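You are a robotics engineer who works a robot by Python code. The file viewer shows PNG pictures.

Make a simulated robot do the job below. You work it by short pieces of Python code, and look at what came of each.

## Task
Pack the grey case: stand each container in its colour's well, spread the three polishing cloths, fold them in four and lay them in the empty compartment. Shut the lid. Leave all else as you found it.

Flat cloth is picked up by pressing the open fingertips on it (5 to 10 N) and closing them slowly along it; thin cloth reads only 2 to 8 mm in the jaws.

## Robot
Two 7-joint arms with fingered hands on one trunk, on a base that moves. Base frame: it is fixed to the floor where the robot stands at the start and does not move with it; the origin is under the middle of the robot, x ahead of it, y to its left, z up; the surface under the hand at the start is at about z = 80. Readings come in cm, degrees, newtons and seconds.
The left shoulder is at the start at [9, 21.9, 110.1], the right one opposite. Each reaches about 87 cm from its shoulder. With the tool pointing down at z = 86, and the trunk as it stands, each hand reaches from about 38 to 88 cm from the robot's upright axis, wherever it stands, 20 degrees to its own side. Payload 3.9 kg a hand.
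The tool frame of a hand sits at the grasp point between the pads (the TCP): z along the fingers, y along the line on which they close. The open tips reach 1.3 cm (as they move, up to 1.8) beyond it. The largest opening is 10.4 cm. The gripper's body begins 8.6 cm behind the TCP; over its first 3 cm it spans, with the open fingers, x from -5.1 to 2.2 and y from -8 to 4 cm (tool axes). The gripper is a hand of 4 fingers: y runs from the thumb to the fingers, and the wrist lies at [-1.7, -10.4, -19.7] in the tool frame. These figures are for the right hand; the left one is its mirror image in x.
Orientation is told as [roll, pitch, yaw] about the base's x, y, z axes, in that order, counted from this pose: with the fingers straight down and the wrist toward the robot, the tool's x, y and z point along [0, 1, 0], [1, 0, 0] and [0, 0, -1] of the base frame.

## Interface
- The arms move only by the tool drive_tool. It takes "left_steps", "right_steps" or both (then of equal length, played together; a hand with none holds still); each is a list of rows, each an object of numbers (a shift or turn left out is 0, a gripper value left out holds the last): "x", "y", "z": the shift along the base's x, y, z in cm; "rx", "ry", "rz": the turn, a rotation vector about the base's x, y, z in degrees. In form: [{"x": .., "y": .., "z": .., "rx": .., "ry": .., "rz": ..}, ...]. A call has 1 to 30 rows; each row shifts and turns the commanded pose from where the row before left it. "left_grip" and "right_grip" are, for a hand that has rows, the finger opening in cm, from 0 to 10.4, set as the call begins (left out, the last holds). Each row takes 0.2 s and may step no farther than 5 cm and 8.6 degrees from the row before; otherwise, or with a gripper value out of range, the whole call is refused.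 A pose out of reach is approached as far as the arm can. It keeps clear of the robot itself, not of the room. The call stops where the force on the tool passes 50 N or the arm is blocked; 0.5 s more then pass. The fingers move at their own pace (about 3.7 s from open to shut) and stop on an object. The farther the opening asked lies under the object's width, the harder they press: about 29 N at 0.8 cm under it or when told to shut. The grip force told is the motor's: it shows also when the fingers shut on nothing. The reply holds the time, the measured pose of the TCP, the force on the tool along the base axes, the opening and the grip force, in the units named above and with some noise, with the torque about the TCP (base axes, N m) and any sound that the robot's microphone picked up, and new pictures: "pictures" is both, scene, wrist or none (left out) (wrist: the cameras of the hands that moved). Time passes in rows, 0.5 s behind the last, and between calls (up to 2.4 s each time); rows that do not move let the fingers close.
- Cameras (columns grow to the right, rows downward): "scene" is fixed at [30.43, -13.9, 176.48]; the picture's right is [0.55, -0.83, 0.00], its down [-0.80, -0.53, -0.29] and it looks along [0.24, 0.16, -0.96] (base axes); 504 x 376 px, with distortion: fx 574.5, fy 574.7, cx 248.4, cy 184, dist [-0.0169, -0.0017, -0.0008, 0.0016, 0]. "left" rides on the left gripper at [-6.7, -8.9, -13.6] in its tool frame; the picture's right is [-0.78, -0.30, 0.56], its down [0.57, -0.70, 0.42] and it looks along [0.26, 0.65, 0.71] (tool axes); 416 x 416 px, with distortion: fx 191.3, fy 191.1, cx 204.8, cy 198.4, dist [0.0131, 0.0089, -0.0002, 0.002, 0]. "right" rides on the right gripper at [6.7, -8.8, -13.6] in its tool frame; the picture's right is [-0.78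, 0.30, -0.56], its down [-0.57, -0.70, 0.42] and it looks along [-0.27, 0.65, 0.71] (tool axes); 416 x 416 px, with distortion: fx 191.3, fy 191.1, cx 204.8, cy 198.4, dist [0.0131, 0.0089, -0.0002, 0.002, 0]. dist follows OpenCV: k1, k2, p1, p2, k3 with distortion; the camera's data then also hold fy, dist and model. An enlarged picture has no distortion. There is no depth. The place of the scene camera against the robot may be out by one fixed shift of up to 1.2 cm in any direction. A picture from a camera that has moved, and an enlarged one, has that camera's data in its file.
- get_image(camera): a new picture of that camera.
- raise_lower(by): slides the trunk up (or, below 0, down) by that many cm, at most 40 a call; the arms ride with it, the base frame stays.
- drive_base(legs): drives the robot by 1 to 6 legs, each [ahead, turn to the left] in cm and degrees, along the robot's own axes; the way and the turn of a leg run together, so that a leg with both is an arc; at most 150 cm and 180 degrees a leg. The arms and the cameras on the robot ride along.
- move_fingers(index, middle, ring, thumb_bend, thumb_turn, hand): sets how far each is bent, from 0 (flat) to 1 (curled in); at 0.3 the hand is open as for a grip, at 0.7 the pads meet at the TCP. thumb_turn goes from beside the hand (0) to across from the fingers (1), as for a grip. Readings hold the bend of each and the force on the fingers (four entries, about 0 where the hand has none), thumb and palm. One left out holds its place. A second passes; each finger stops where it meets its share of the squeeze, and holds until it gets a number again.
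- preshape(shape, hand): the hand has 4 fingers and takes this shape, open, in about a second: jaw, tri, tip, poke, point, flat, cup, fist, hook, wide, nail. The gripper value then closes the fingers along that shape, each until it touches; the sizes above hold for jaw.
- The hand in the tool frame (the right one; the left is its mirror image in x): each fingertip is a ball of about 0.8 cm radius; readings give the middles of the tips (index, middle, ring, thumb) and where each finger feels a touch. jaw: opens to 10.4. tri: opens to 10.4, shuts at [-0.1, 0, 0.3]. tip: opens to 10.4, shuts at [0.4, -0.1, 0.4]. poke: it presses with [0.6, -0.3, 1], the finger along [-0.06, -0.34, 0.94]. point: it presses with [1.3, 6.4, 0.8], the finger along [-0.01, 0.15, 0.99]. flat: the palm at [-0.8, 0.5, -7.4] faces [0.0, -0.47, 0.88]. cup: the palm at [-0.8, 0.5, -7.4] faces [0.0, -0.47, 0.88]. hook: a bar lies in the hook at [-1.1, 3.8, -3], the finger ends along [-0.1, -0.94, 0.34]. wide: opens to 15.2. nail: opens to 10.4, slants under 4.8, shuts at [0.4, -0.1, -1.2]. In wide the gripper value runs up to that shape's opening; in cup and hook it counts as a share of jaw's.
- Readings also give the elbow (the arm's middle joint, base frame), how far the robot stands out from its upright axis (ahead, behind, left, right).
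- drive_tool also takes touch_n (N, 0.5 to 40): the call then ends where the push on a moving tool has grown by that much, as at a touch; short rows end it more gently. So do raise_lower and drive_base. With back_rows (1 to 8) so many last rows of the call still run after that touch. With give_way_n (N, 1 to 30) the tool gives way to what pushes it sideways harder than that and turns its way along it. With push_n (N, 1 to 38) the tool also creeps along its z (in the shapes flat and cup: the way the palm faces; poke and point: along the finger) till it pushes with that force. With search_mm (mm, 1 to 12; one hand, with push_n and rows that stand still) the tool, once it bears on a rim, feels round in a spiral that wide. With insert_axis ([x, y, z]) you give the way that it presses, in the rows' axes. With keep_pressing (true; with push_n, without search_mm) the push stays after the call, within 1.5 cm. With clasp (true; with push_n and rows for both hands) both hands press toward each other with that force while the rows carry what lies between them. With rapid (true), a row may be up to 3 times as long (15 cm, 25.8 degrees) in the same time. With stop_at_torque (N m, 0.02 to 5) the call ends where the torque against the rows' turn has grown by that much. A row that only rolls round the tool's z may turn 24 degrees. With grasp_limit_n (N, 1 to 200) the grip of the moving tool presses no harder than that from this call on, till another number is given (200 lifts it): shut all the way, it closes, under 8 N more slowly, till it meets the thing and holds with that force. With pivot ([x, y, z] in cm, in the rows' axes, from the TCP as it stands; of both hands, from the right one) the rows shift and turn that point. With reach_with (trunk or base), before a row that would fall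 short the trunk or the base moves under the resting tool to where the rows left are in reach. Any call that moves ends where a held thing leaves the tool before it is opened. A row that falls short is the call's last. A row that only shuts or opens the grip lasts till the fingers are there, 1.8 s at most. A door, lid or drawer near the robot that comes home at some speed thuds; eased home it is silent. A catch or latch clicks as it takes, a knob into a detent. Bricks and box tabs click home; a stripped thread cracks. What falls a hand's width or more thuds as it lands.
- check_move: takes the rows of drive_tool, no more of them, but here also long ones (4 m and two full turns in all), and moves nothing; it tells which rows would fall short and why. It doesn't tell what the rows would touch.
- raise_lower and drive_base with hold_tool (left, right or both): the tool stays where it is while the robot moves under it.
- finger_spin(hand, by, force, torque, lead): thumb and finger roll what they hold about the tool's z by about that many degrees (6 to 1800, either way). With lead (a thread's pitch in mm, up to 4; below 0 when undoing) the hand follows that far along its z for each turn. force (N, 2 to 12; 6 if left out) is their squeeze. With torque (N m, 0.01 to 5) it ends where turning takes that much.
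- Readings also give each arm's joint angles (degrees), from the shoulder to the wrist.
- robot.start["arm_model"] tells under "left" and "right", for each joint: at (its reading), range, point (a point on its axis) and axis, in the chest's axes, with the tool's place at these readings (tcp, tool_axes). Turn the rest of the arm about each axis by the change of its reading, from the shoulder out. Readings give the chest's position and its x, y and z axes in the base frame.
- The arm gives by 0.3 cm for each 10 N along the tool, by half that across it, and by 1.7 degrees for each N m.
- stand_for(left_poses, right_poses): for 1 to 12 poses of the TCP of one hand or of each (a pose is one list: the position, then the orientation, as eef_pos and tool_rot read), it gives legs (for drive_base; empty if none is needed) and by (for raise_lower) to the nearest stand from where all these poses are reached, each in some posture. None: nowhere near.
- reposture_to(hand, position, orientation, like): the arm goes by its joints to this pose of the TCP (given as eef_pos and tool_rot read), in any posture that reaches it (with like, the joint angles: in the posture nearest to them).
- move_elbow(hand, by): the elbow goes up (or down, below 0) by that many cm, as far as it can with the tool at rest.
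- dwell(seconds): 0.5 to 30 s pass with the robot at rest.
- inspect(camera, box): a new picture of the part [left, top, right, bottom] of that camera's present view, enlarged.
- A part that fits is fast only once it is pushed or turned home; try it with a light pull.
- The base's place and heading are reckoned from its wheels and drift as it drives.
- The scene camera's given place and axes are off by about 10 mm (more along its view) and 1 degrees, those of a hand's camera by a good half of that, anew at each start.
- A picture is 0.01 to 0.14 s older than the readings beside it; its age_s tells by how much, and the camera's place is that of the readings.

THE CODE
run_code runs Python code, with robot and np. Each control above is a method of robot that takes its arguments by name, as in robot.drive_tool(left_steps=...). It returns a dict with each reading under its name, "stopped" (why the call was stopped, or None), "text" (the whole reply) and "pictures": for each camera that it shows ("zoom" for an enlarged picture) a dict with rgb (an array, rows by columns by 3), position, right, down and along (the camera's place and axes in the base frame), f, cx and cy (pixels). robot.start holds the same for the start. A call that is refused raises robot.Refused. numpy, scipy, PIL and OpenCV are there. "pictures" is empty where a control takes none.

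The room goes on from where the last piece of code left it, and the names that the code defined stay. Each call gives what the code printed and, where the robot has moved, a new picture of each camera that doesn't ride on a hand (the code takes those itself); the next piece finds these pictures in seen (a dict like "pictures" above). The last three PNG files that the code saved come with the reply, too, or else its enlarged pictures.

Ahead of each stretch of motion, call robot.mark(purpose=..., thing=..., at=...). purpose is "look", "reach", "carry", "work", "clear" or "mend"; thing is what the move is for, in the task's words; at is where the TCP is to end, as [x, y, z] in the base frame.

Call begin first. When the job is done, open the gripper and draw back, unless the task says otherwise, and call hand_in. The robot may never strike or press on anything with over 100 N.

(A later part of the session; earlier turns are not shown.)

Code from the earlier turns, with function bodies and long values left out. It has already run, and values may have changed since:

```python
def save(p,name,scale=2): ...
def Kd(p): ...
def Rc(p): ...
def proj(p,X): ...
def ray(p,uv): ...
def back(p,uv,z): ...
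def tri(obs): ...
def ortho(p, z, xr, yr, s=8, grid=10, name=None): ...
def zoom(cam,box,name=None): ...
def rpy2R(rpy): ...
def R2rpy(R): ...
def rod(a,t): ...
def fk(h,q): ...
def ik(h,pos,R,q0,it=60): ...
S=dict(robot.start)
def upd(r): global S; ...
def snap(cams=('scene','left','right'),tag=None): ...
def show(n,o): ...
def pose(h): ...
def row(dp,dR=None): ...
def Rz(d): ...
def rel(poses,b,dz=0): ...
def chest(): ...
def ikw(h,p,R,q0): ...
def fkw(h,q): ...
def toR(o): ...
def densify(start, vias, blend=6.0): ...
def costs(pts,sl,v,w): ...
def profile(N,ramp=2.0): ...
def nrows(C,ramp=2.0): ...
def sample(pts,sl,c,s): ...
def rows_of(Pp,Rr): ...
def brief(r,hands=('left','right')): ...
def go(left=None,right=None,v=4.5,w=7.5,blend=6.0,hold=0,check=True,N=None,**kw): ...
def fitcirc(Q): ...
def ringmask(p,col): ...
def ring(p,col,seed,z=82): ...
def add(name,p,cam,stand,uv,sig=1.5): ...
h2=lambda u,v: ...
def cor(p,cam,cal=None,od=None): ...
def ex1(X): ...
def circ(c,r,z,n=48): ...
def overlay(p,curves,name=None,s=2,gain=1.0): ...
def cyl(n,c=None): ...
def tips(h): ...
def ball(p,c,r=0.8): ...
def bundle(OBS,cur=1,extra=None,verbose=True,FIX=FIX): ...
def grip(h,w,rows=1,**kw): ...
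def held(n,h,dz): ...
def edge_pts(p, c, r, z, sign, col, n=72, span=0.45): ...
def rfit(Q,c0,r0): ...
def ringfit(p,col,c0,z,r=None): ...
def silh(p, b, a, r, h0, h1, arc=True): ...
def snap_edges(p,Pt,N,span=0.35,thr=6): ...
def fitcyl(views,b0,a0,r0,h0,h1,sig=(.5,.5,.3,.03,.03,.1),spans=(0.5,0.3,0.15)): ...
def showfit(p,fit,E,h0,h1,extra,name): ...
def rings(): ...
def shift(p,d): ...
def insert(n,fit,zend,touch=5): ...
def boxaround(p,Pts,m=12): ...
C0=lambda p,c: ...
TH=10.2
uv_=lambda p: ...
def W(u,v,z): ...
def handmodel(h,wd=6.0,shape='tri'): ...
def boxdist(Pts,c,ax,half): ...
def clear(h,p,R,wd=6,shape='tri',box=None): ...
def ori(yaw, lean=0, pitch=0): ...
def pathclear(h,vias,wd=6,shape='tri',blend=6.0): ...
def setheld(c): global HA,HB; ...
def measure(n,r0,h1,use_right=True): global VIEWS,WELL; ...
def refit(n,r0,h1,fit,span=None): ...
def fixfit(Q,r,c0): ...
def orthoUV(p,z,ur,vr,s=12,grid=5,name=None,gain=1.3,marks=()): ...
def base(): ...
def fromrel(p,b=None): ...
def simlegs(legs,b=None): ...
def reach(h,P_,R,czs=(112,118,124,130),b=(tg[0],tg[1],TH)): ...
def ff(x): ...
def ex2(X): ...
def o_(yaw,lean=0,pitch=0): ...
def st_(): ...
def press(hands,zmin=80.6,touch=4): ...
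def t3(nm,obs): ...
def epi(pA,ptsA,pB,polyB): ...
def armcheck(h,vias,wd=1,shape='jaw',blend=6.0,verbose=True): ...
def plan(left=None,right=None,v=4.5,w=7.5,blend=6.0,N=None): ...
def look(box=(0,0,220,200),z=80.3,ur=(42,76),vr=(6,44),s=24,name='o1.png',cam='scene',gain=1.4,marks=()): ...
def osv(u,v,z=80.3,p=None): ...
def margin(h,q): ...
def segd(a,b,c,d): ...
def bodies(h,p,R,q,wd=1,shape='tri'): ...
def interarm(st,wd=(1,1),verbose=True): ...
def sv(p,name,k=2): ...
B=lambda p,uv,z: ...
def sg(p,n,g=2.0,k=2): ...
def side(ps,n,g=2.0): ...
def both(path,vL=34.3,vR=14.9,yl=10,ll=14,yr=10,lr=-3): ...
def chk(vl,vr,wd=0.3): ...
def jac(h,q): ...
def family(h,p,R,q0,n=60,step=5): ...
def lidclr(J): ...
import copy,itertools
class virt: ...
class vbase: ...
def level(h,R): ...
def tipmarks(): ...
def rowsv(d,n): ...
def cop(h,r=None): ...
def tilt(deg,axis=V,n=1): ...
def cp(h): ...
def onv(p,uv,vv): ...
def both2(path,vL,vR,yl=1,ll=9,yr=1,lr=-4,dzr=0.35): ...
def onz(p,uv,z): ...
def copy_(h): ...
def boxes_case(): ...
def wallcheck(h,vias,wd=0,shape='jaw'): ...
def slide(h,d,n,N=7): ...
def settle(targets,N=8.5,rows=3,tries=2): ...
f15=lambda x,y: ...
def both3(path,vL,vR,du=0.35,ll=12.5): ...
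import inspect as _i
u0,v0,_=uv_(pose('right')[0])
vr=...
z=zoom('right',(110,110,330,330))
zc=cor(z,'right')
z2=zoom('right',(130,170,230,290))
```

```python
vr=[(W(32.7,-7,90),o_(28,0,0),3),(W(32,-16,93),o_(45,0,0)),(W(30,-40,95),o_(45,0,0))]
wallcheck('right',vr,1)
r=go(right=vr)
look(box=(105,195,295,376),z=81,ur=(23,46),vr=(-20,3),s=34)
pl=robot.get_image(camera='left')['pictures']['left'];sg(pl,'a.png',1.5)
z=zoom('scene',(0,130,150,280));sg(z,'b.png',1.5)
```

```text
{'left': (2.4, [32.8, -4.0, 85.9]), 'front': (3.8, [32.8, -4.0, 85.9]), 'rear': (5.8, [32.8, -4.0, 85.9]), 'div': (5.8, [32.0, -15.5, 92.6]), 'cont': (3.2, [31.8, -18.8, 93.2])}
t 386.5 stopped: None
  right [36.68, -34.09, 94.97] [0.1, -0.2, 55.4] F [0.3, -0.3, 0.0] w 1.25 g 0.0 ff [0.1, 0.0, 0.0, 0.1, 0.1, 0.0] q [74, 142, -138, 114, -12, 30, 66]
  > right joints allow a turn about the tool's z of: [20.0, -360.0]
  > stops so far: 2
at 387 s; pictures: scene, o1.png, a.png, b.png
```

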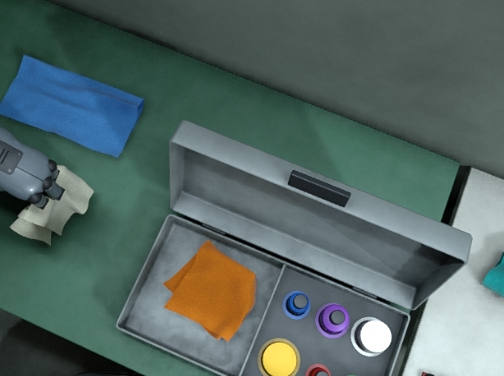

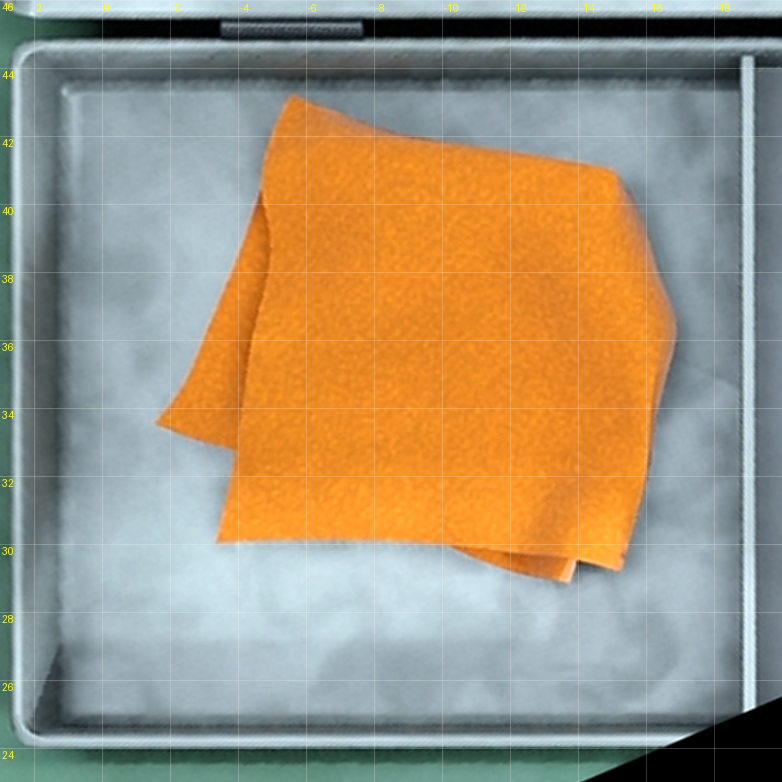

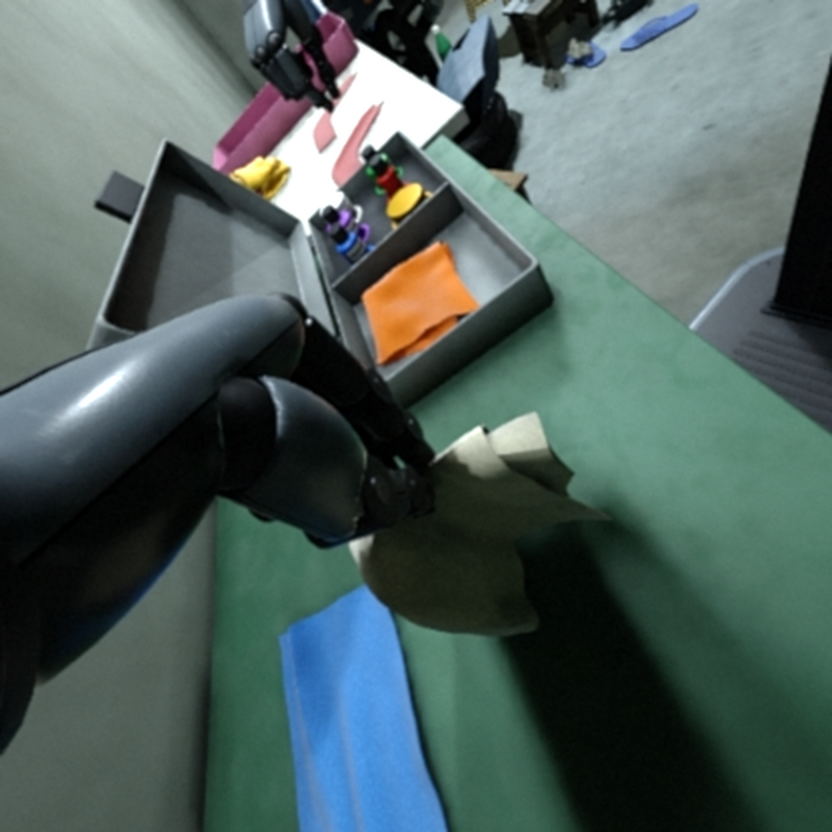

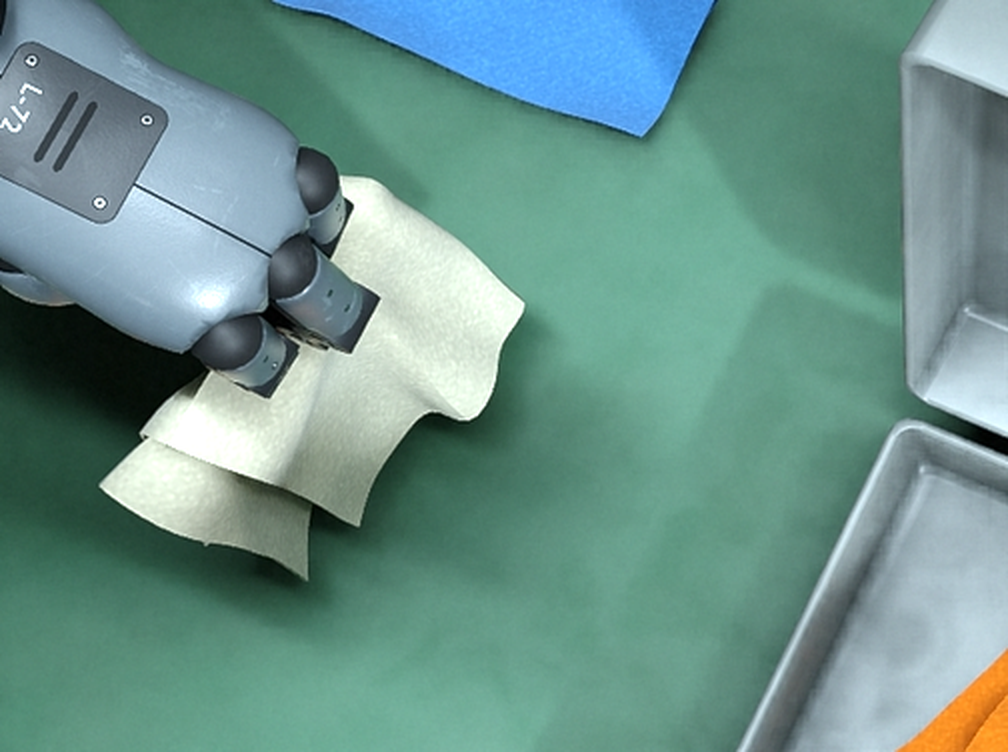

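```python
for ve,ze,pt in ((-11.5,85,-8),(-12.5,84.5,-8),(-13,84.5,-4),(-13,84.5,0),(-13,84.5,6)):
    vl=[(W(34,3.5,94.5),o_(-90,0,0)),(W(34,-4,92),o_(-90,0,pt*0.4)),(W(34,-9.8,88),o_(-90,0,pt*0.8)),(W(34,ve,ze),o_(-90,0,pt))]
    print(ve,ze,pt);chk(vl,None,0.3);wallcheck('left',vl,0.3,'tri');wallcheck('left',vl,5,'tri')
```

```text
-11.5 85 -8
left {'lid_hand': (7.1, [34.0, -11.0, 85.0]), 'side_elbow': (7.1, [36.0, 18.0, 96.0]), 'case': (-2.2, [34.0, -11.0, 85.0]), 'table': (3.7, [34.0, -11.0, 85.0])} ikerr 0.03 q [62, -2, -81, 72, 73, -55, -28] elbow [ 15.  24. 114.]
rows 9 interarm 19.0
every row is in reach
{'left': (5.9, [34.0, -2.5, 92.4]), 'front': (7.2, [34.0, -11.5, 85.0]), 'rear': (7.4, [34.0, -11.5, 85.0]), 'div': (2.7, [34.0, -11.5, 85.0]), 'cont': (3.7, [34.0, -11.5, 85.0])}
{'left': (5.0, [34.0, -5.2, 91.0]), 'front': (7.2, [34.0, -11.5, 85.0]), 'rear': (7.4, [34.0, -11.5, 85.0]), 'div': (1.9, [34.0, -11.5, 85.0]), 'cont': (3.1, [34.0, -11.5, 85.0])}
-12.5 84.5 -8
left {'lid_hand': (6.9, [34.0, -12.0, 85.0]), 'side_elbow': (7.1, [36.0, 18.0, 96.0]), 'case': (-2.7, [34.0, -12.0, 85.0]), 'table': (3.2, [34.0, -12.0, 85.0])} ikerr 0.03 q [62, -5, -81, 70, 73, -54, -28] elbow [ 15.  22. 114.]
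rows 10 interarm 18.1
every row is in reach
{'left': (5.9, [34.0, -2.5, 92.4]), 'front': (7.1, [34.0, -12.5, 84.5]), 'rear': (7.4, [34.0, -12.5, 84.5]), 'div': (1.6, [34.0, -12.5, 84.5]), 'cont': (2.7, [34.0, -12.5, 84.5])}
{'left': (5.0, [34.0, -5.2, 91.0]), 'front': (7.1, [34.0, -12.5, 84.5]), 'rear': (7.4, [34.0, -12.5, 84.5]), 'div': (0.8, [34.0, -12.5, 84.5]), 'cont': (2.1, [34.0, -12.5, 84.5])}
-13 84.5 -4
left {'lid_hand': (7.0, [34.0, -13.0, 85.0]), 'side_elbow': (7.1, [36.0, 18.0, 96.0]), 'case': (-2.7, [34.0, -13.0, 85.0]), 'table': (3.2, [34.0, -13.0, 85.0])} ikerr 0.03 q [60, -4, -80, 71, 74, -52, -31] elbow [ 14.  23. 113.]
rows 10 interarm 18.3
every row is in reach
{'left': (5.9, [34.0, -2.5, 92.4]), 'front': (7.1, [34.0, -13.0, 84.5]), 'rear': (7.4, [34.0, -13.0, 84.5]), 'div': (1.4, [34.0, -13.0, 84.5]), 'cont': (2.5, [34.0, -13.0, 84.5])}
{'left': (4.9, [34.0, -5.2, 91.0]), 'front': (7.1, [34.0, -13.0, 84.5]), 'rear': (7.4, [34.0, -13.0, 84.5]), 'div': (0.7, [34.0, -13.0, 84.5]), 'cont': (1.8, [34.0, -13.0, 84.5])}
-13 84.5 0
left {'lid_hand': (6.9, [34.0, -13.0, 85.0]), 'side_elbow': (7.1, [36.0, 18.0, 96.0]), 'case': (-2.6, [34.0, -13.0, 85.0]), 'table': (3.3, [34.0, -13.0, 85.0])} ikerr 0.03 q [58, -2, -79, 72, 75, -50, -34] elbow [ 14.  24. 113.]
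rows 10 interarm 18.9
every row is in reach
{'left': (5.9, [34.0, -2.5, 92.4]), 'front': (7.2, [34.0, -13.0, 84.5]), 'rear': (7.4, [34.0, -13.0, 84.5]), 'div': (1.8, [34.0, -13.0, 84.5]), 'cont': (2.8, [34.0, -13.0, 84.5])}
{'left': (4.8, [34.0, -5.2, 91.0]), 'front': (7.2, [34.0, -13.0, 84.5]), 'rear': (7.4, [34.0, -13.0, 84.5]), 'div': (0.9, [34.0, -13.0, 84.5]), 'cont': (2.0, [34.0, -13.0, 84.5])}
-13 84.5 6
left {'lid_hand': (6.6, [34.0, -13.0, 85.0]), 'side_elbow': (7.1, [36.0, 18.0, 96.0]), 'case': (-2.7, [34.0, -13.0, 85.0]), 'table': (3.2, [34.0, -13.0, 85.0])} ikerr 0.03 q [55, 1, -77, 74, 78, -47, -39] elbow [ 13.  25. 111.]
rows 10 interarm 19.6
every row is in reach
{'left': (5.9, [34.0, -2.5, 92.4]), 'front': (7.2, [34.0, -13.0, 84.5]), 'rear': (7.4, [34.0, -13.0, 84.5]), 'div': (2.2, [34.0, -13.0, 84.5]), 'cont': (3.2, [34.0, -13.0, 84.5])}
{'left': (4.7, [34.0, -5.2, 91.0]), 'front': (7.2, [34.0, -13.0, 84.5]), 'rear': (7.5, [34.0, -13.0, 84.5]), 'div': (1.2, [34.0, -13.0, 84.5]), 'cont': (2.4, [34.0, -13.0, 84.5])}
at 387 s; pictures: scene
```

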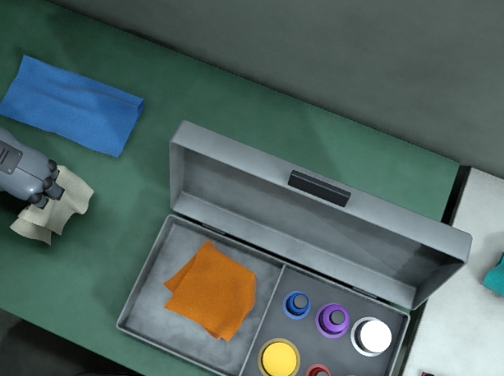

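```python
vl=[(W(34.3,3.5,94.5),o_(-90,0,0)),(W(34.3,-4,92),o_(-90,0,-1)),(W(34.3,-10,88),o_(-90,0,-3)),(W(34.3,-12.4,85.2),o_(-90,0,-4))]
robot.mark(purpose='carry',thing='white cloth',at=vl[-1][0].round(1).tolist())
r=go(left=vl,v=2.6)
pl=robot.get_image(camera='left')['pictures']['left'];sg(pl,'a.png',1.5)
pr=zoom('right',(100,100,330,330));sg(pr,'b.png',1.5)
look(box=(105,195,295,376),z=82,ur=(23,46),vr=(-20,3),s=34)
```

```text
t 389.9 stopped: None
  left [35.96, -6.16, 85.15] [0.2, 4.0, -79.6] F [-0.7, 0.0, -0.3] w 0.0 g 29.0 ff [0.0, 0.1, 0.0, 0.1, 0.0, 0.0] q [62, -2, -81, 72, 75, -51, -30]
  > left joints allow a turn about the tool's z of: [20.0, -80.0]
  > stops so far: 2
at 390 s; pictures: scene, a.png, b.png, o1.png
```

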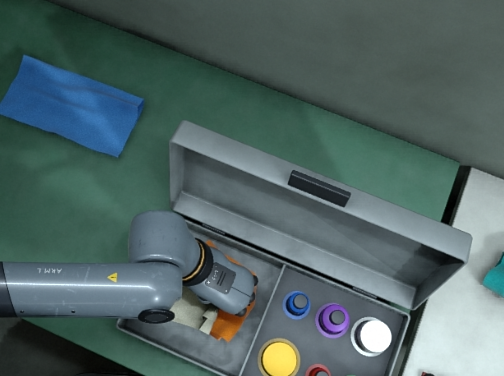

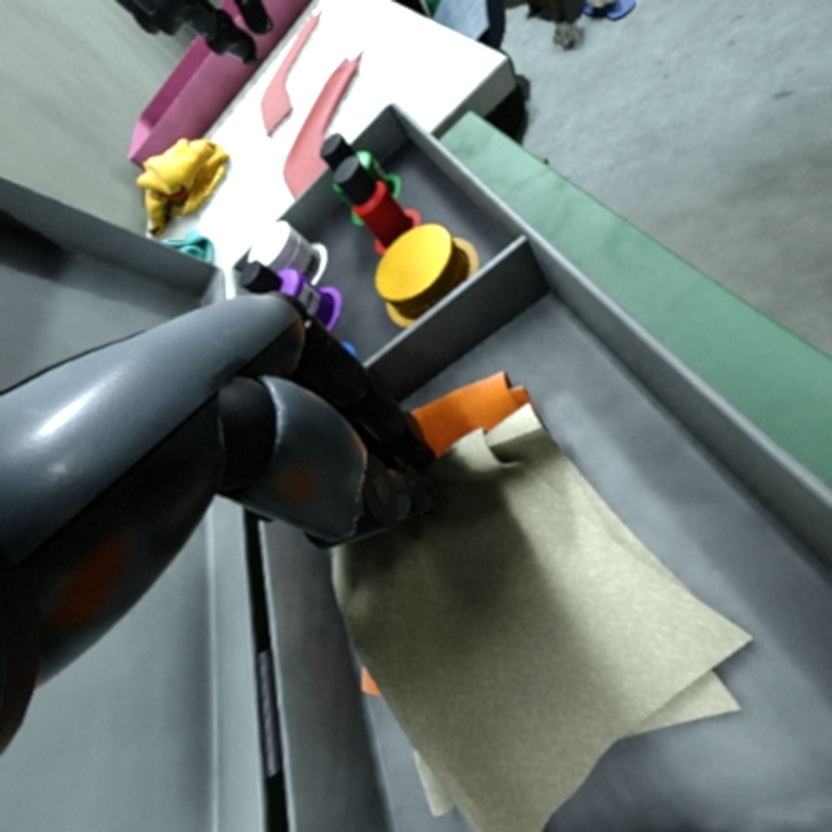

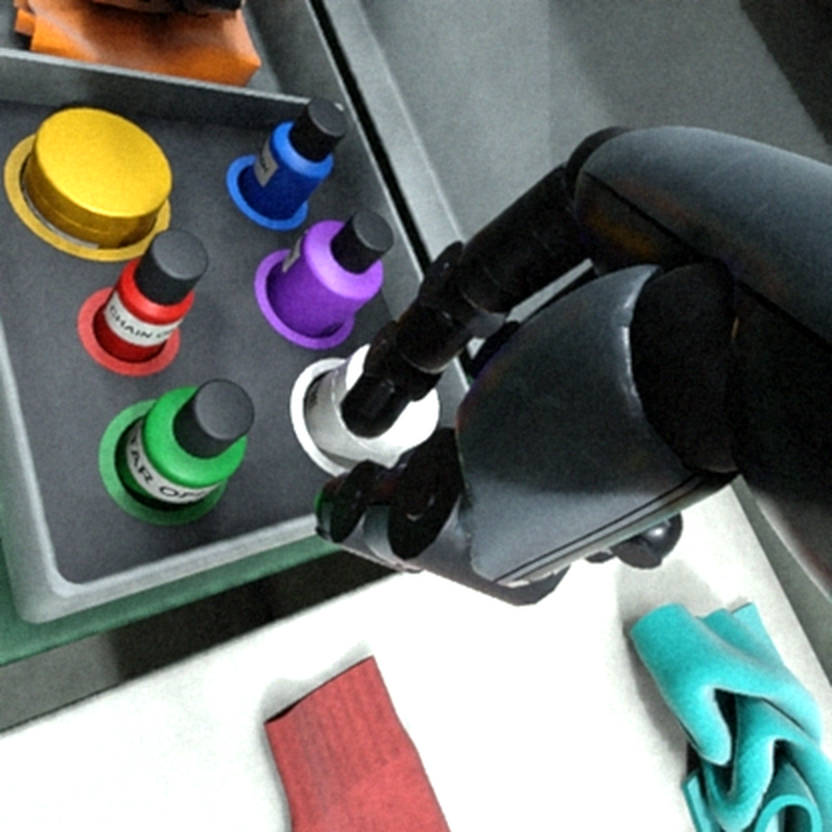

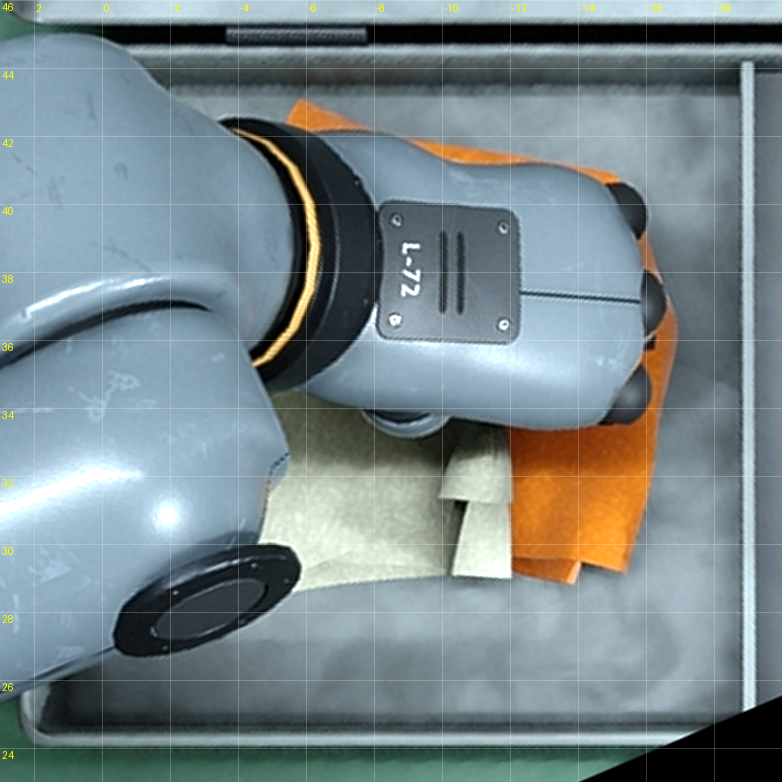

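```python
plc=cor(pl,'left')
for nm,px in (('a',(752,637)),('b',(740,710)),('far',(437,815)),('notch',(617,740)),('edge',(540,831))):
    print(nm,[onz(plc,(px[0]/2,px[1]/2),zz) for zz in (81,82)])
z=zoom('left',(200,230,416,416));sg(z,'a.png',1.6)
pr=robot.get_image(camera='right')['pictures']['right']
z=zoom('right',(70,20,220,150));sg(z,'b.png',1.6)
```

```text
a [[26.8, -2.9, 81.0], [26.8, -3.0, 82.0]]
b [[28.4, -1.5, 81.0], [28.3, -1.6, 82.0]]
far [[40.2, -1.3, 81.0], [39.5, -1.5, 82.0]]
notch [[32.3, -1.6, 81.0], [32.0, -1.8, 82.0]]
edge [[36.2, -0.2, 81.0], [35.8, -0.5, 82.0]]
at 390 s; pictures: a.png, b.png
```

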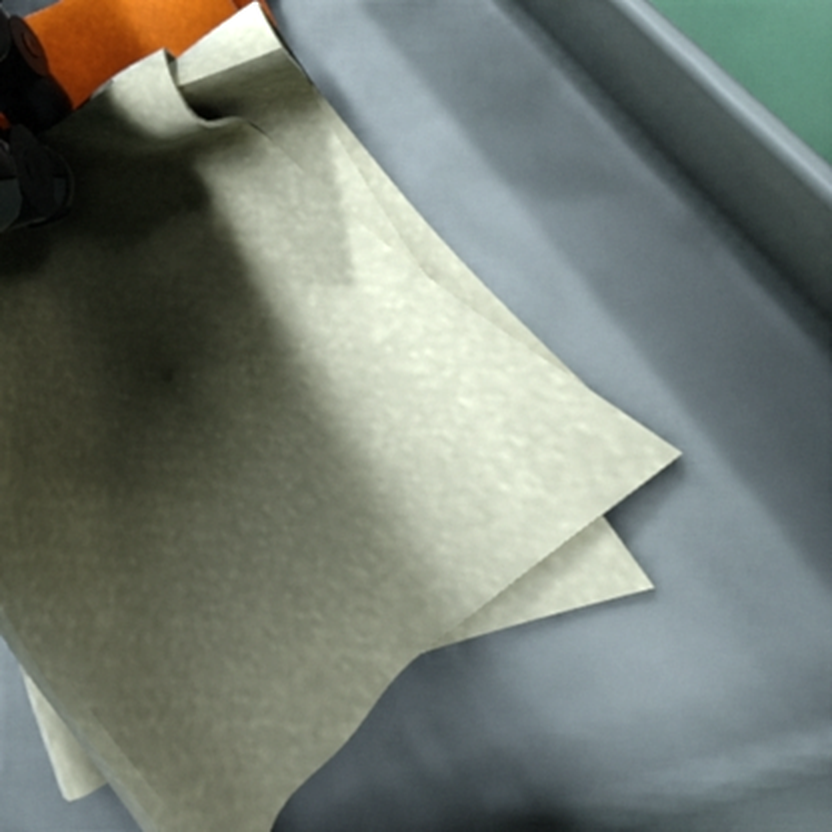

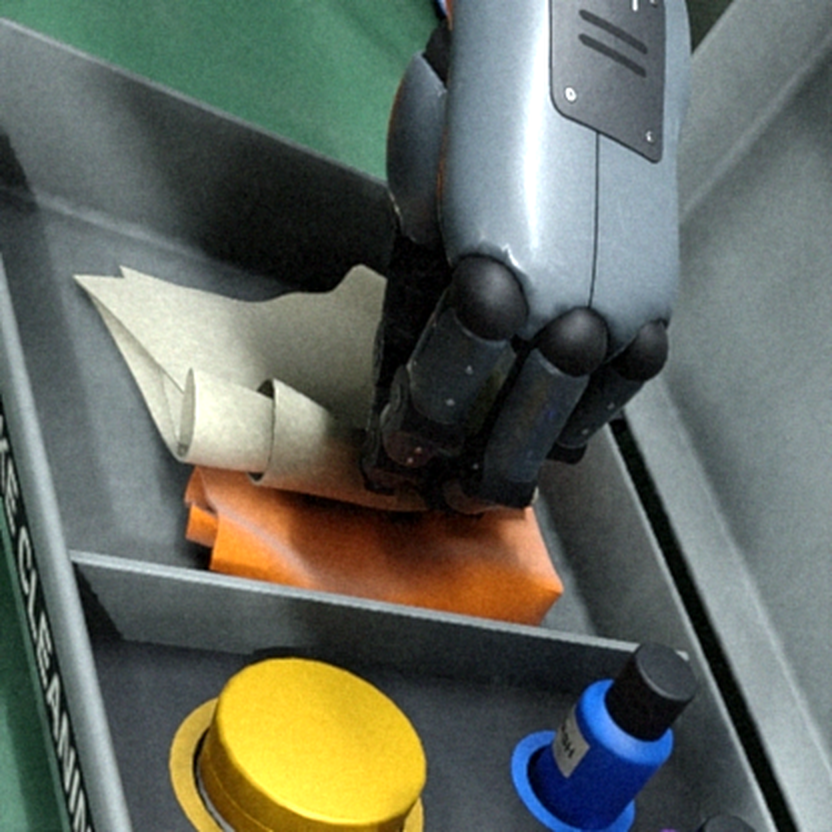

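```python
robot.mark(purpose='clear',thing='white cloth',at=pose('left')[0].round(1).tolist())
r=upd(robot.move_fingers(hand='left',index=0.5,middle=0.5));brief(r,['left']);print(S['left_bend'],S['left_fingertips'])
z=zoom('right',(70,20,220,150));sg(z,'b.png',1.6)
z=zoom('left',(150,150,330,330));sg(z,'a.png',1.6)
```

```text
t 391.2 stopped: None
  left [35.94, -6.12, 85.17] [0.2, 3.9, -79.6] F [-0.4, 0.1, -0.5] w 0.87 g 0.0 ff [0.0, 0.0, 0.0, 0.1, 0.1, 0.0] q [62, -2, -81, 72, 75, -51, -30]
  > stops so far: 2
[0.46, 0.51, 1.0, 0.88, 1.0] [[-0.97, 3.8, 0.48], [1.13, 3.21, 0.44], [2.98, -0.57, -6.45], [-0.76, 2.49, -1.46]]
at 391 s; pictures: scene, b.png, a.png
```

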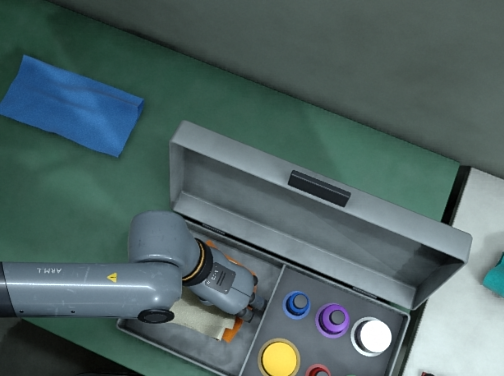

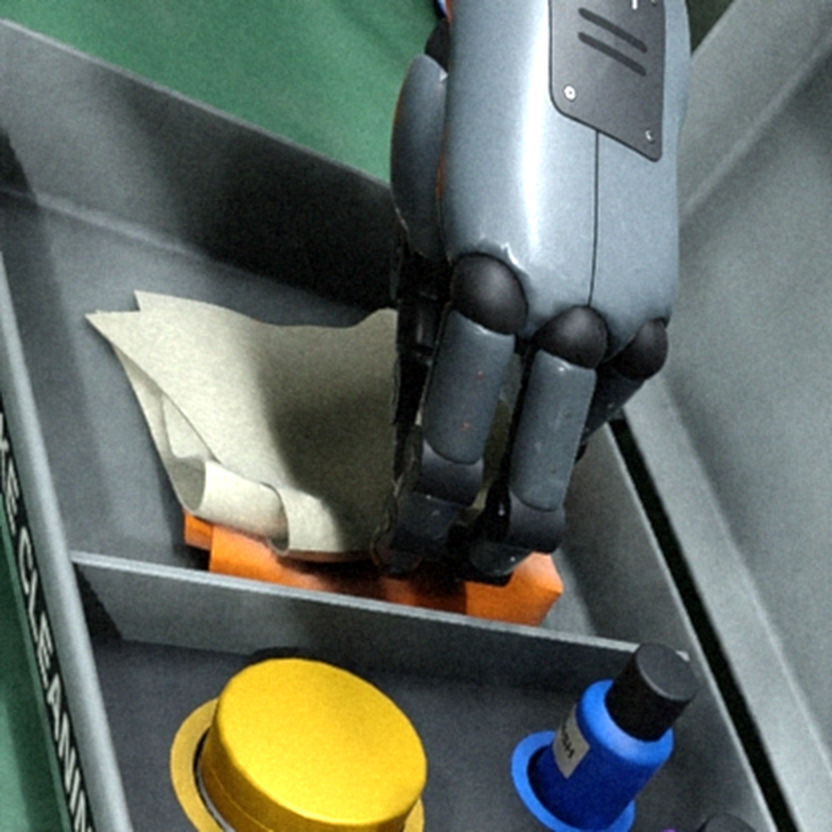

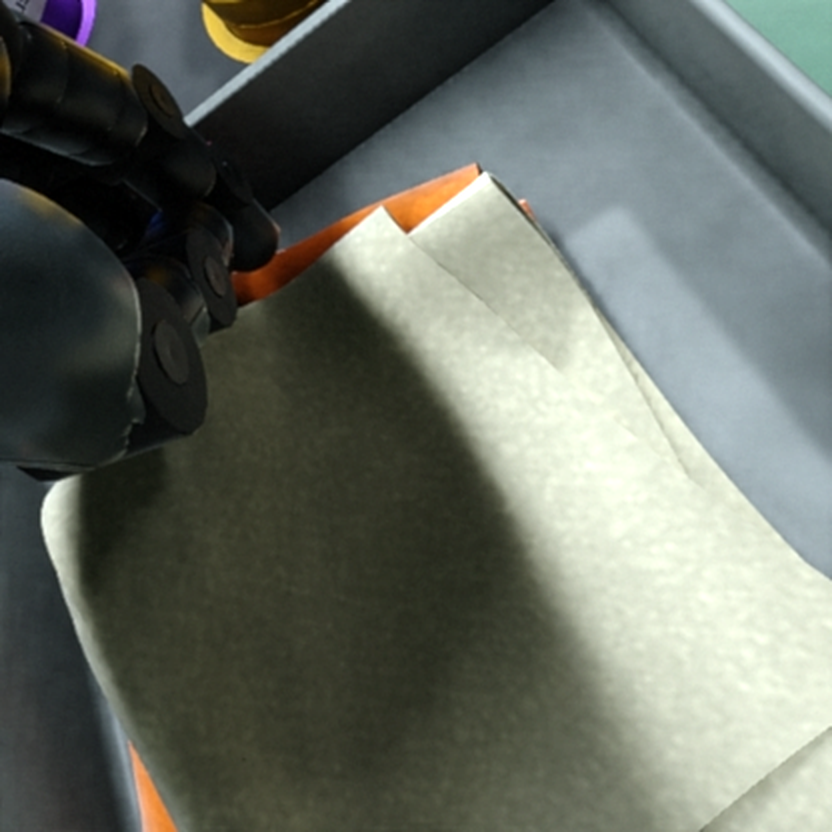

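```python
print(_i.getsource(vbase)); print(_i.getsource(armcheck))
p=look(box=(0,10,220,220),ur=(44,66),vr=(12,44),s=28)
print(robot.stand_for(left_poses=[list(W(56.1,27.3,82))+[0,0,TH-90],list(W(56.1,27.3,96))+[0,0,TH-90],list(W(33,-12,85))+[0,0,TH-90]])['text'])
```

```text
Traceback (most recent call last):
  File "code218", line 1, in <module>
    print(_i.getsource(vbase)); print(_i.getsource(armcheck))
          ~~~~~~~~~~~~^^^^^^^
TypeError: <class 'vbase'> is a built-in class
at 391 s; pictures: none, as the robot has not moved
```

```python
p=look(box=(0,10,220,220),ur=(44,66),vr=(12,44),s=28)
print(robot.stand_for(left_poses=[list(W(56.1,27.3,82))+[0,0,TH-90],list(W(56.1,27.3,96))+[0,0,TH-90],list(W(33,-12,85))+[0,0,TH-90]])['text'][:500])
```

```text
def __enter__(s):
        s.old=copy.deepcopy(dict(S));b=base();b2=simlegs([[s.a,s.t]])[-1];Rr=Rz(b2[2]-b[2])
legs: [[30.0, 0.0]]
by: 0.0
at 391 s; pictures: scene, o1.png
```

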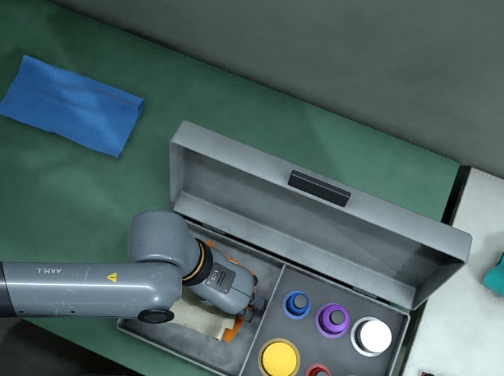

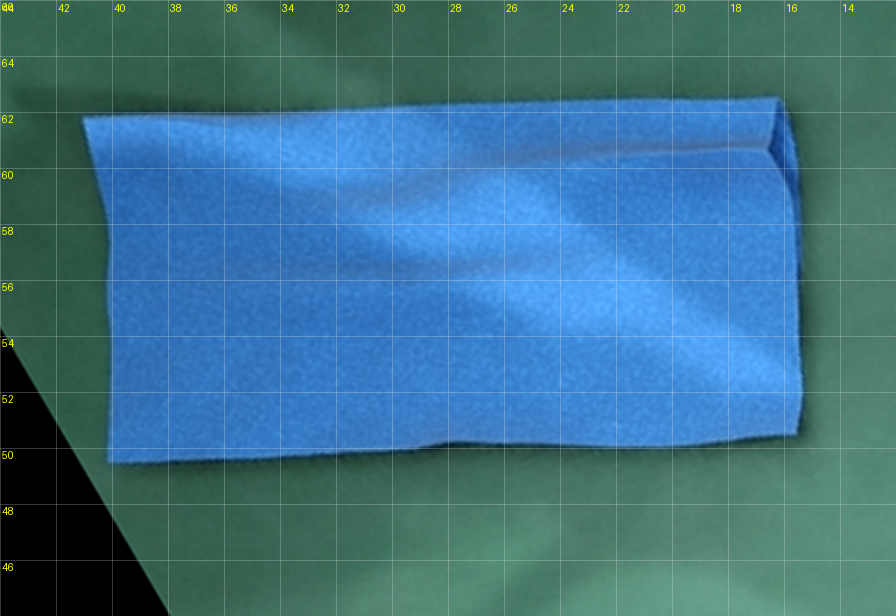

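```python
RB=o_(-88,0.8,0.4)
sv_=copy.deepcopy(dict(S))
for a,dz in ((0,0),(6,0),(10,0),(6,-4.5),(8,-4.5),(10,-4.5),(12,0),(14,0)):
    with vbase(a,dz):
        # start from a raised pose left of the case
        q=np.array(S['left_joint angles'],float)
        out=[]
        for P,R in [(W(36,0,96),o_(-90,0,0)),(W(45,18,94),RB),(W(56,27.4,88),RB),(W(56,27.4,81.3),RB),(W(56,27.4,95),RB),(W(34,-12.4,85.5),o_(-90,0,-4))]:
            q,e,J=ikw('left',P,R,q);out.append((round(e,2),round(float(np.linalg.norm(J[5]-J[1])),1),int(uv_(J[3])[1])))
        print(a,dz,out, uv_(S['right_eef_pos']))
```

```text
0 0 [(np.float64(0.01), 51.1, 36), (np.float64(0.0), 58.8, 38), (np.float64(9.93), 63.7, 23), (np.float64(15.51), 62.3, 32), (np.float64(13.56), 64.3, 26), (np.float64(0.03), 57.8, 22)] [ 30.05 -39.99  94.94]
6 0 [(np.float64(0.0), 46.5, 39), (np.float64(0.0), 53.3, 44), (np.float64(3.05), 63.8, 34), (np.float64(15.78), 64.2, 24), (np.float64(0.31), 64.4, 30), (np.float64(0.0), 54.6, 24)] [ 35.68 -37.91  94.94]
10 0 [(np.float64(0.0), 43.7, 41), (np.float64(0.0), 49.7, 47), (np.float64(0.02), 63.0, 38), (np.float64(1.5), 64.1, 29), (np.float64(2.14), 63.6, 28), (np.float64(21.52), 63.6, 18)] [ 39.43 -36.52  94.94]
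6 -4.5 [(np.float64(0.02), 45.4, 40), (np.float64(0.0), 52.2, 44), (np.float64(1.04), 64.2, 29), (np.float64(3.76), 63.9, 27), (np.float64(0.01), 63.8, 27), (np.float64(19.45), 63.6, 15)] [ 35.68 -37.91  90.44]
8 -4.5 [(np.float64(0.02), 43.9, 41), (np.float64(0.0), 50.3, 46), (np.float64(0.01), 63.5, 36), (np.float64(1.47), 64.1, 29), (np.float64(1.36), 63.6, 28), (np.float64(20.93), 63.6, 16)] [ 37.56 -37.22  90.44]
10 -4.5 [(np.float64(0.02), 42.5, 41), (np.float64(0.0), 48.5, 48), (np.float64(0.01), 61.6, 40), (np.float64(0.03), 63.8, 35), (np.float64(0.0), 60.0, 42), (np.float64(0.01), 50.7, 29)] [ 39.43 -36.52  90.44]
12 0 [(np.float64(0.0), 42.3, 42), (np.float64(0.0), 47.9, 48), (np.float64(0.0), 61.2, 41), (np.float64(0.01), 63.9, 36), (np.float64(0.0), 59.0, 44), (np.float64(0.01), 51.7, 29)] [ 41.31 -35.83  94.94]
14 0 [(np.float64(0.0), 41.0, 43), (np.float64(0.0), 46.1, 50), (np.float64(0.0), 59.4, 44), (np.float64(0.0), 62.1, 40), (np.float64(0.01), 57.1, 46), (np.float64(0.01), 50.9, 30)] [ 43.18 -35.14  94.94]
at 391 s; pictures: none, as the robot has not moved
```

```python
u0,v0,z0=uv_(pose('left')[0])
vl=[(W(u0,v0+0.6,90.5),o_(-90,0,-2),3),(W(36,2,96),o_(-90,0,0)),(W(42,20,97),o_(-88,0,0))]
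vr=[(W(22,-49,102),o_(40,0,0))]
wallcheck('left',vl,5,'tri');chk(vl,vr,3)
old=copy.deepcopy(dict(S))
```

```text
{'left': (6.7, [35.1, -5.2, 93.1]), 'front': (7.5, [34.3, -12.4, 85.2]), 'rear': (7.2, [34.3, -12.4, 85.2]), 'div': (1.5, [34.3, -12.4, 85.2]), 'cont': (2.4, [34.3, -12.4, 85.2])}
left {'lid_hand': (5.4, [37.0, 6.0, 96.0]), 'case': (-2.1, [34.0, -12.0, 85.0]), 'table': (3.8, [34.0, -12.0, 85.0])} ikerr 0.03 q [61, 37, -58, 84, 101, -72, -60] elbow [ 10.  42. 120.]
right {'case': (7.8, [30.0, -40.0, 95.0])} ikerr 0.24 q [-4, 144, -97, 122, 50, 57, 20] elbow [ 11. -37. 150.]
rows 11 interarm 18.7
every row is in reach
at 391 s; pictures: scene
```

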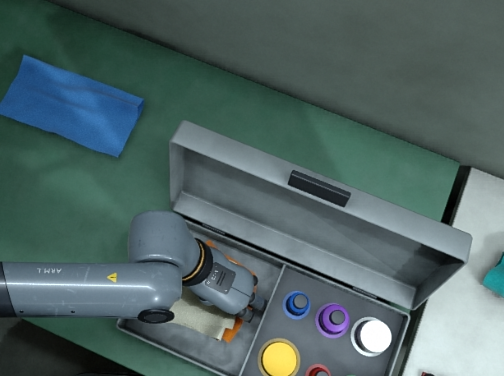

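```python
for P,R in ((W(28,-54,100),o_(10,0,0)),(W(28,-54,100),o_(30,0,0)),(W(26,-56,100),o_(0,0,15)),(W(29,-50,101),o_(20,0,0)),(W(29,-52,101),o_(20,15,0)),(W(29,-52,101),o_(20,-15,0))):
    print(uv_(P));chk(None,[(P,R)],3)
```

```text
[ 28. -54. 100.]
right {'case': (7.8, [30.0, -40.0, 95.0])} ikerr 0.02 q [41, 144, -120, 116, 40, 27, 50] elbow [  2. -41. 146.]
rows 7 interarm 18.7
every row is in reach
[ 28. -54. 100.]
right {'case': (7.8, [30.0, -40.0, 95.0])} ikerr 0.03 q [62, 144, -132, 101, 5, 42, 63] elbow [ -1. -44. 142.]
rows 5 interarm 18.7
every row is in reach
[ 26. -56. 100.]
right {'case': (7.8, [30.0, -40.0, 95.0])} ikerr 0.03 q [41, 144, -127, 121, 74, 39, 21] elbow [  1. -41. 146.]
rows 8 interarm 18.7
every row is in reach
[ 29. -50. 101.]
right {'case': (7.8, [30.0, -40.0, 95.0])} ikerr 0.03 q [29, 144, -110, 121, 42, 32, 44] elbow [  4. -40. 148.]
rows 5 interarm 18.7
every row is in reach
[ 29. -52. 101.]
right {'case': (7.8, [30.0, -40.0, 95.0])} ikerr 1.41 q [-2, 144, -85, 130, 91, 36, 1] elbow [ 11. -37. 150.]
rows 6 interarm 18.7
every row is in reach
[ 29. -52. 101.]
right {'case': (7.8, [30.0, -40.0, 95.0])} ikerr 0.0 q [68, 142, -134, 95, 0, 49, 83] elbow [ -0. -44. 140.]
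rows 6 interarm 18.7
every row is in reach
at 391 s; pictures: scene
```

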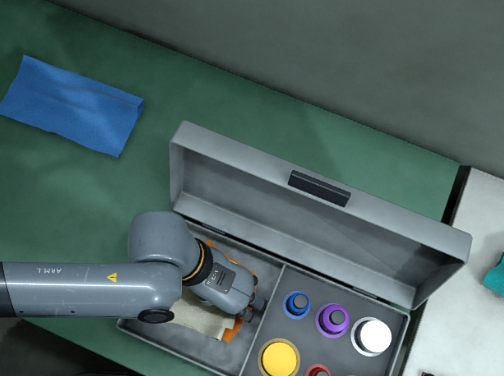

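```python
vr=[(W(28,-54,100),o_(30,0,0))]
robot.mark(purpose='reach',thing='blue cloth',at=W(56,27.4,83).round(1).tolist())
r=go(left=vl,right=vr)
look(box=(105,195,295,376),z=82,ur=(23,46),vr=(-20,3),s=34)
z=zoom('left',(130,60,300,230));sg(z,'a.png',1.6)
z=zoom('right',(60,40,200,180));sg(z,'b.png',1.6)
```

```text
t 394.0 stopped: None
  left [37.82, 27.13, 97.04] [0.0, -0.1, -78.0] F [-0.6, -0.2, -0.4] w 0.68 g 0.1 ff [0.0, 0.0, 0.0, 0.1, 0.0, 0.0] q [61, 37, -57, 83, 101, -72, -60]
  right [37.15, -48.31, 100.04] [-0.1, 0.0, 39.9] F [0.1, -0.2, 0.4] w 1.25 g 0.1 ff [0.0, 0.0, 0.0, 0.0, 0.0, 0.0] q [42, 139, -122, 104, 25, 43, 50]
  > left joints allow a turn about the tool's z of: [120.0, -210.0]
  > right joints allow a turn about the tool's z of: [30.0, -360.0]
  > stops so far: 2
at 394 s; pictures: scene, o1.png, a.png, b.png
```

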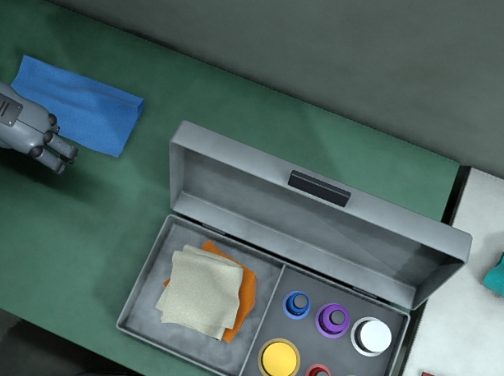

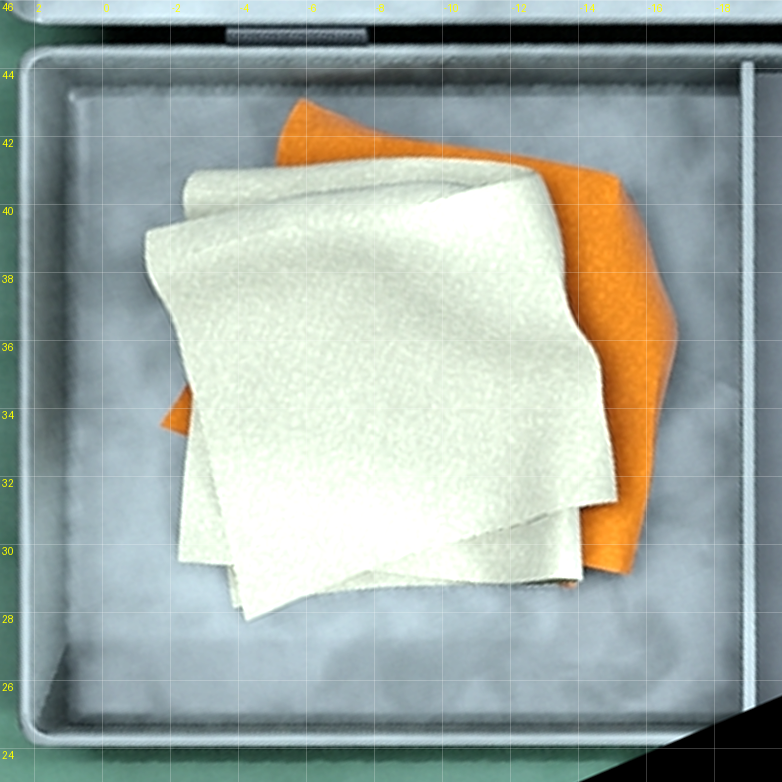

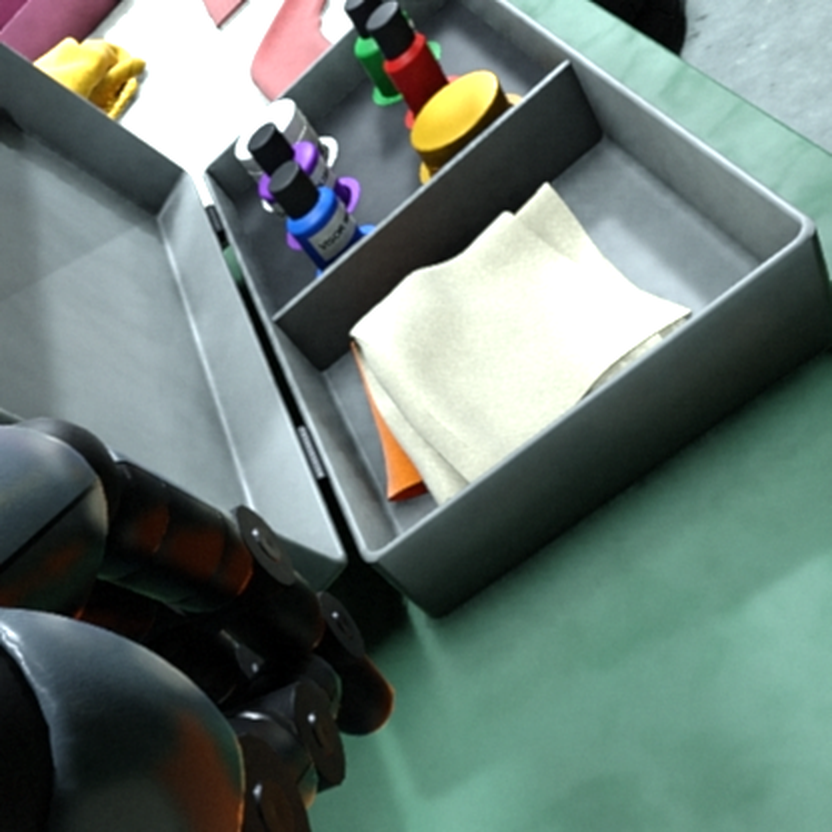

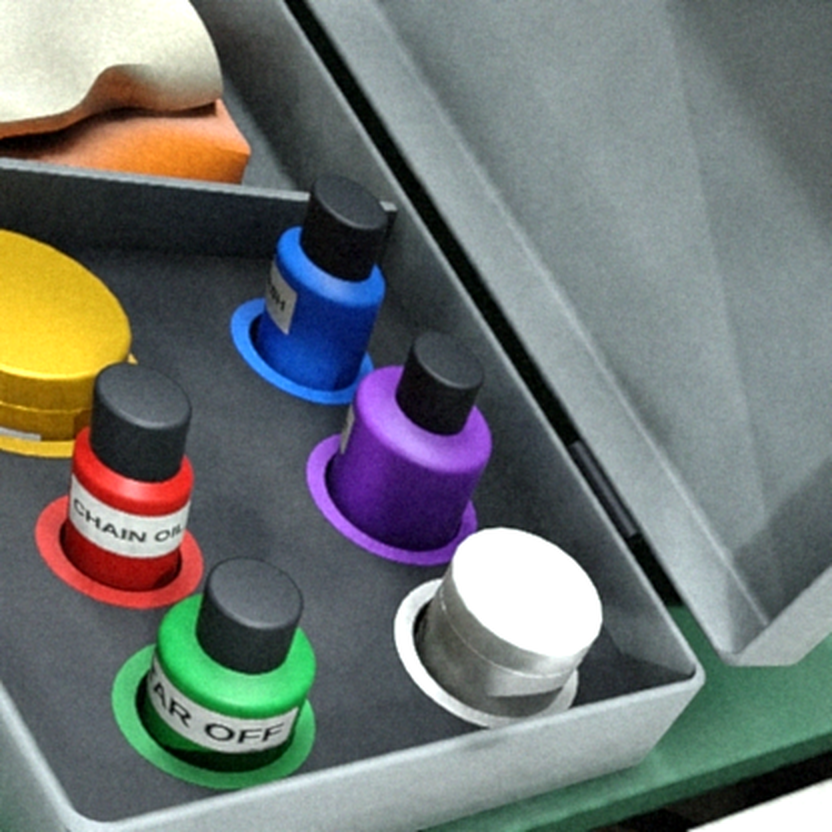

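```python
r=upd(robot.drive_base(legs=[[10,0]]));print(r['stopped'],base(),uv_(list(base()[:2])+[0]))
r=upd(robot.raise_lower(by=-6));print(r['stopped'],S['chest position'])
r=upd(robot.preshape(shape='tri',hand='left'));brief(r,['left','right'])
print(uv_(pose('left')[0]),uv_(pose('right')[0]))
pl=robot.get_image(camera='left')['pictures']['left'];sg(pl,'a.png',1.5)
plc=cor(pl,'left');orthoUV(plc,80.4,(44,66),(12,44),s=28,grid=2,name='o1.png',gain=1.5)
```

```text
None [-1.31  2.57 30.3 ] [-0.83  2.76  0.  ]
None [-1.98, 2.69, 122.11]
t 398.0 stopped: None
  left [46.16, 32.06, 90.99] [-0.1, 0.0, -78.0] F [-0.5, 0.1, -0.3] w 9.42 g 0.0 ff [0.0, 0.1, 0.1, 0.0, 0.0, 0.0] q [61, 37, -58, 83, 101, -72, -60]
  right [45.45, -43.28, 94.09] [-0.1, 0.0, 39.9] F [0.3, -0.3, -0.1] w 1.25 g 0.0 ff [0.1, 0.0, 0.0, 0.0, 0.0, 0.1] q [42, 139, -122, 105, 25, 43, 50]
  > stops so far: 2
[51.11 23.38 90.99] [ 37.07 -50.64  94.09]
at 398 s; pictures: scene, a.png, o1.png
```

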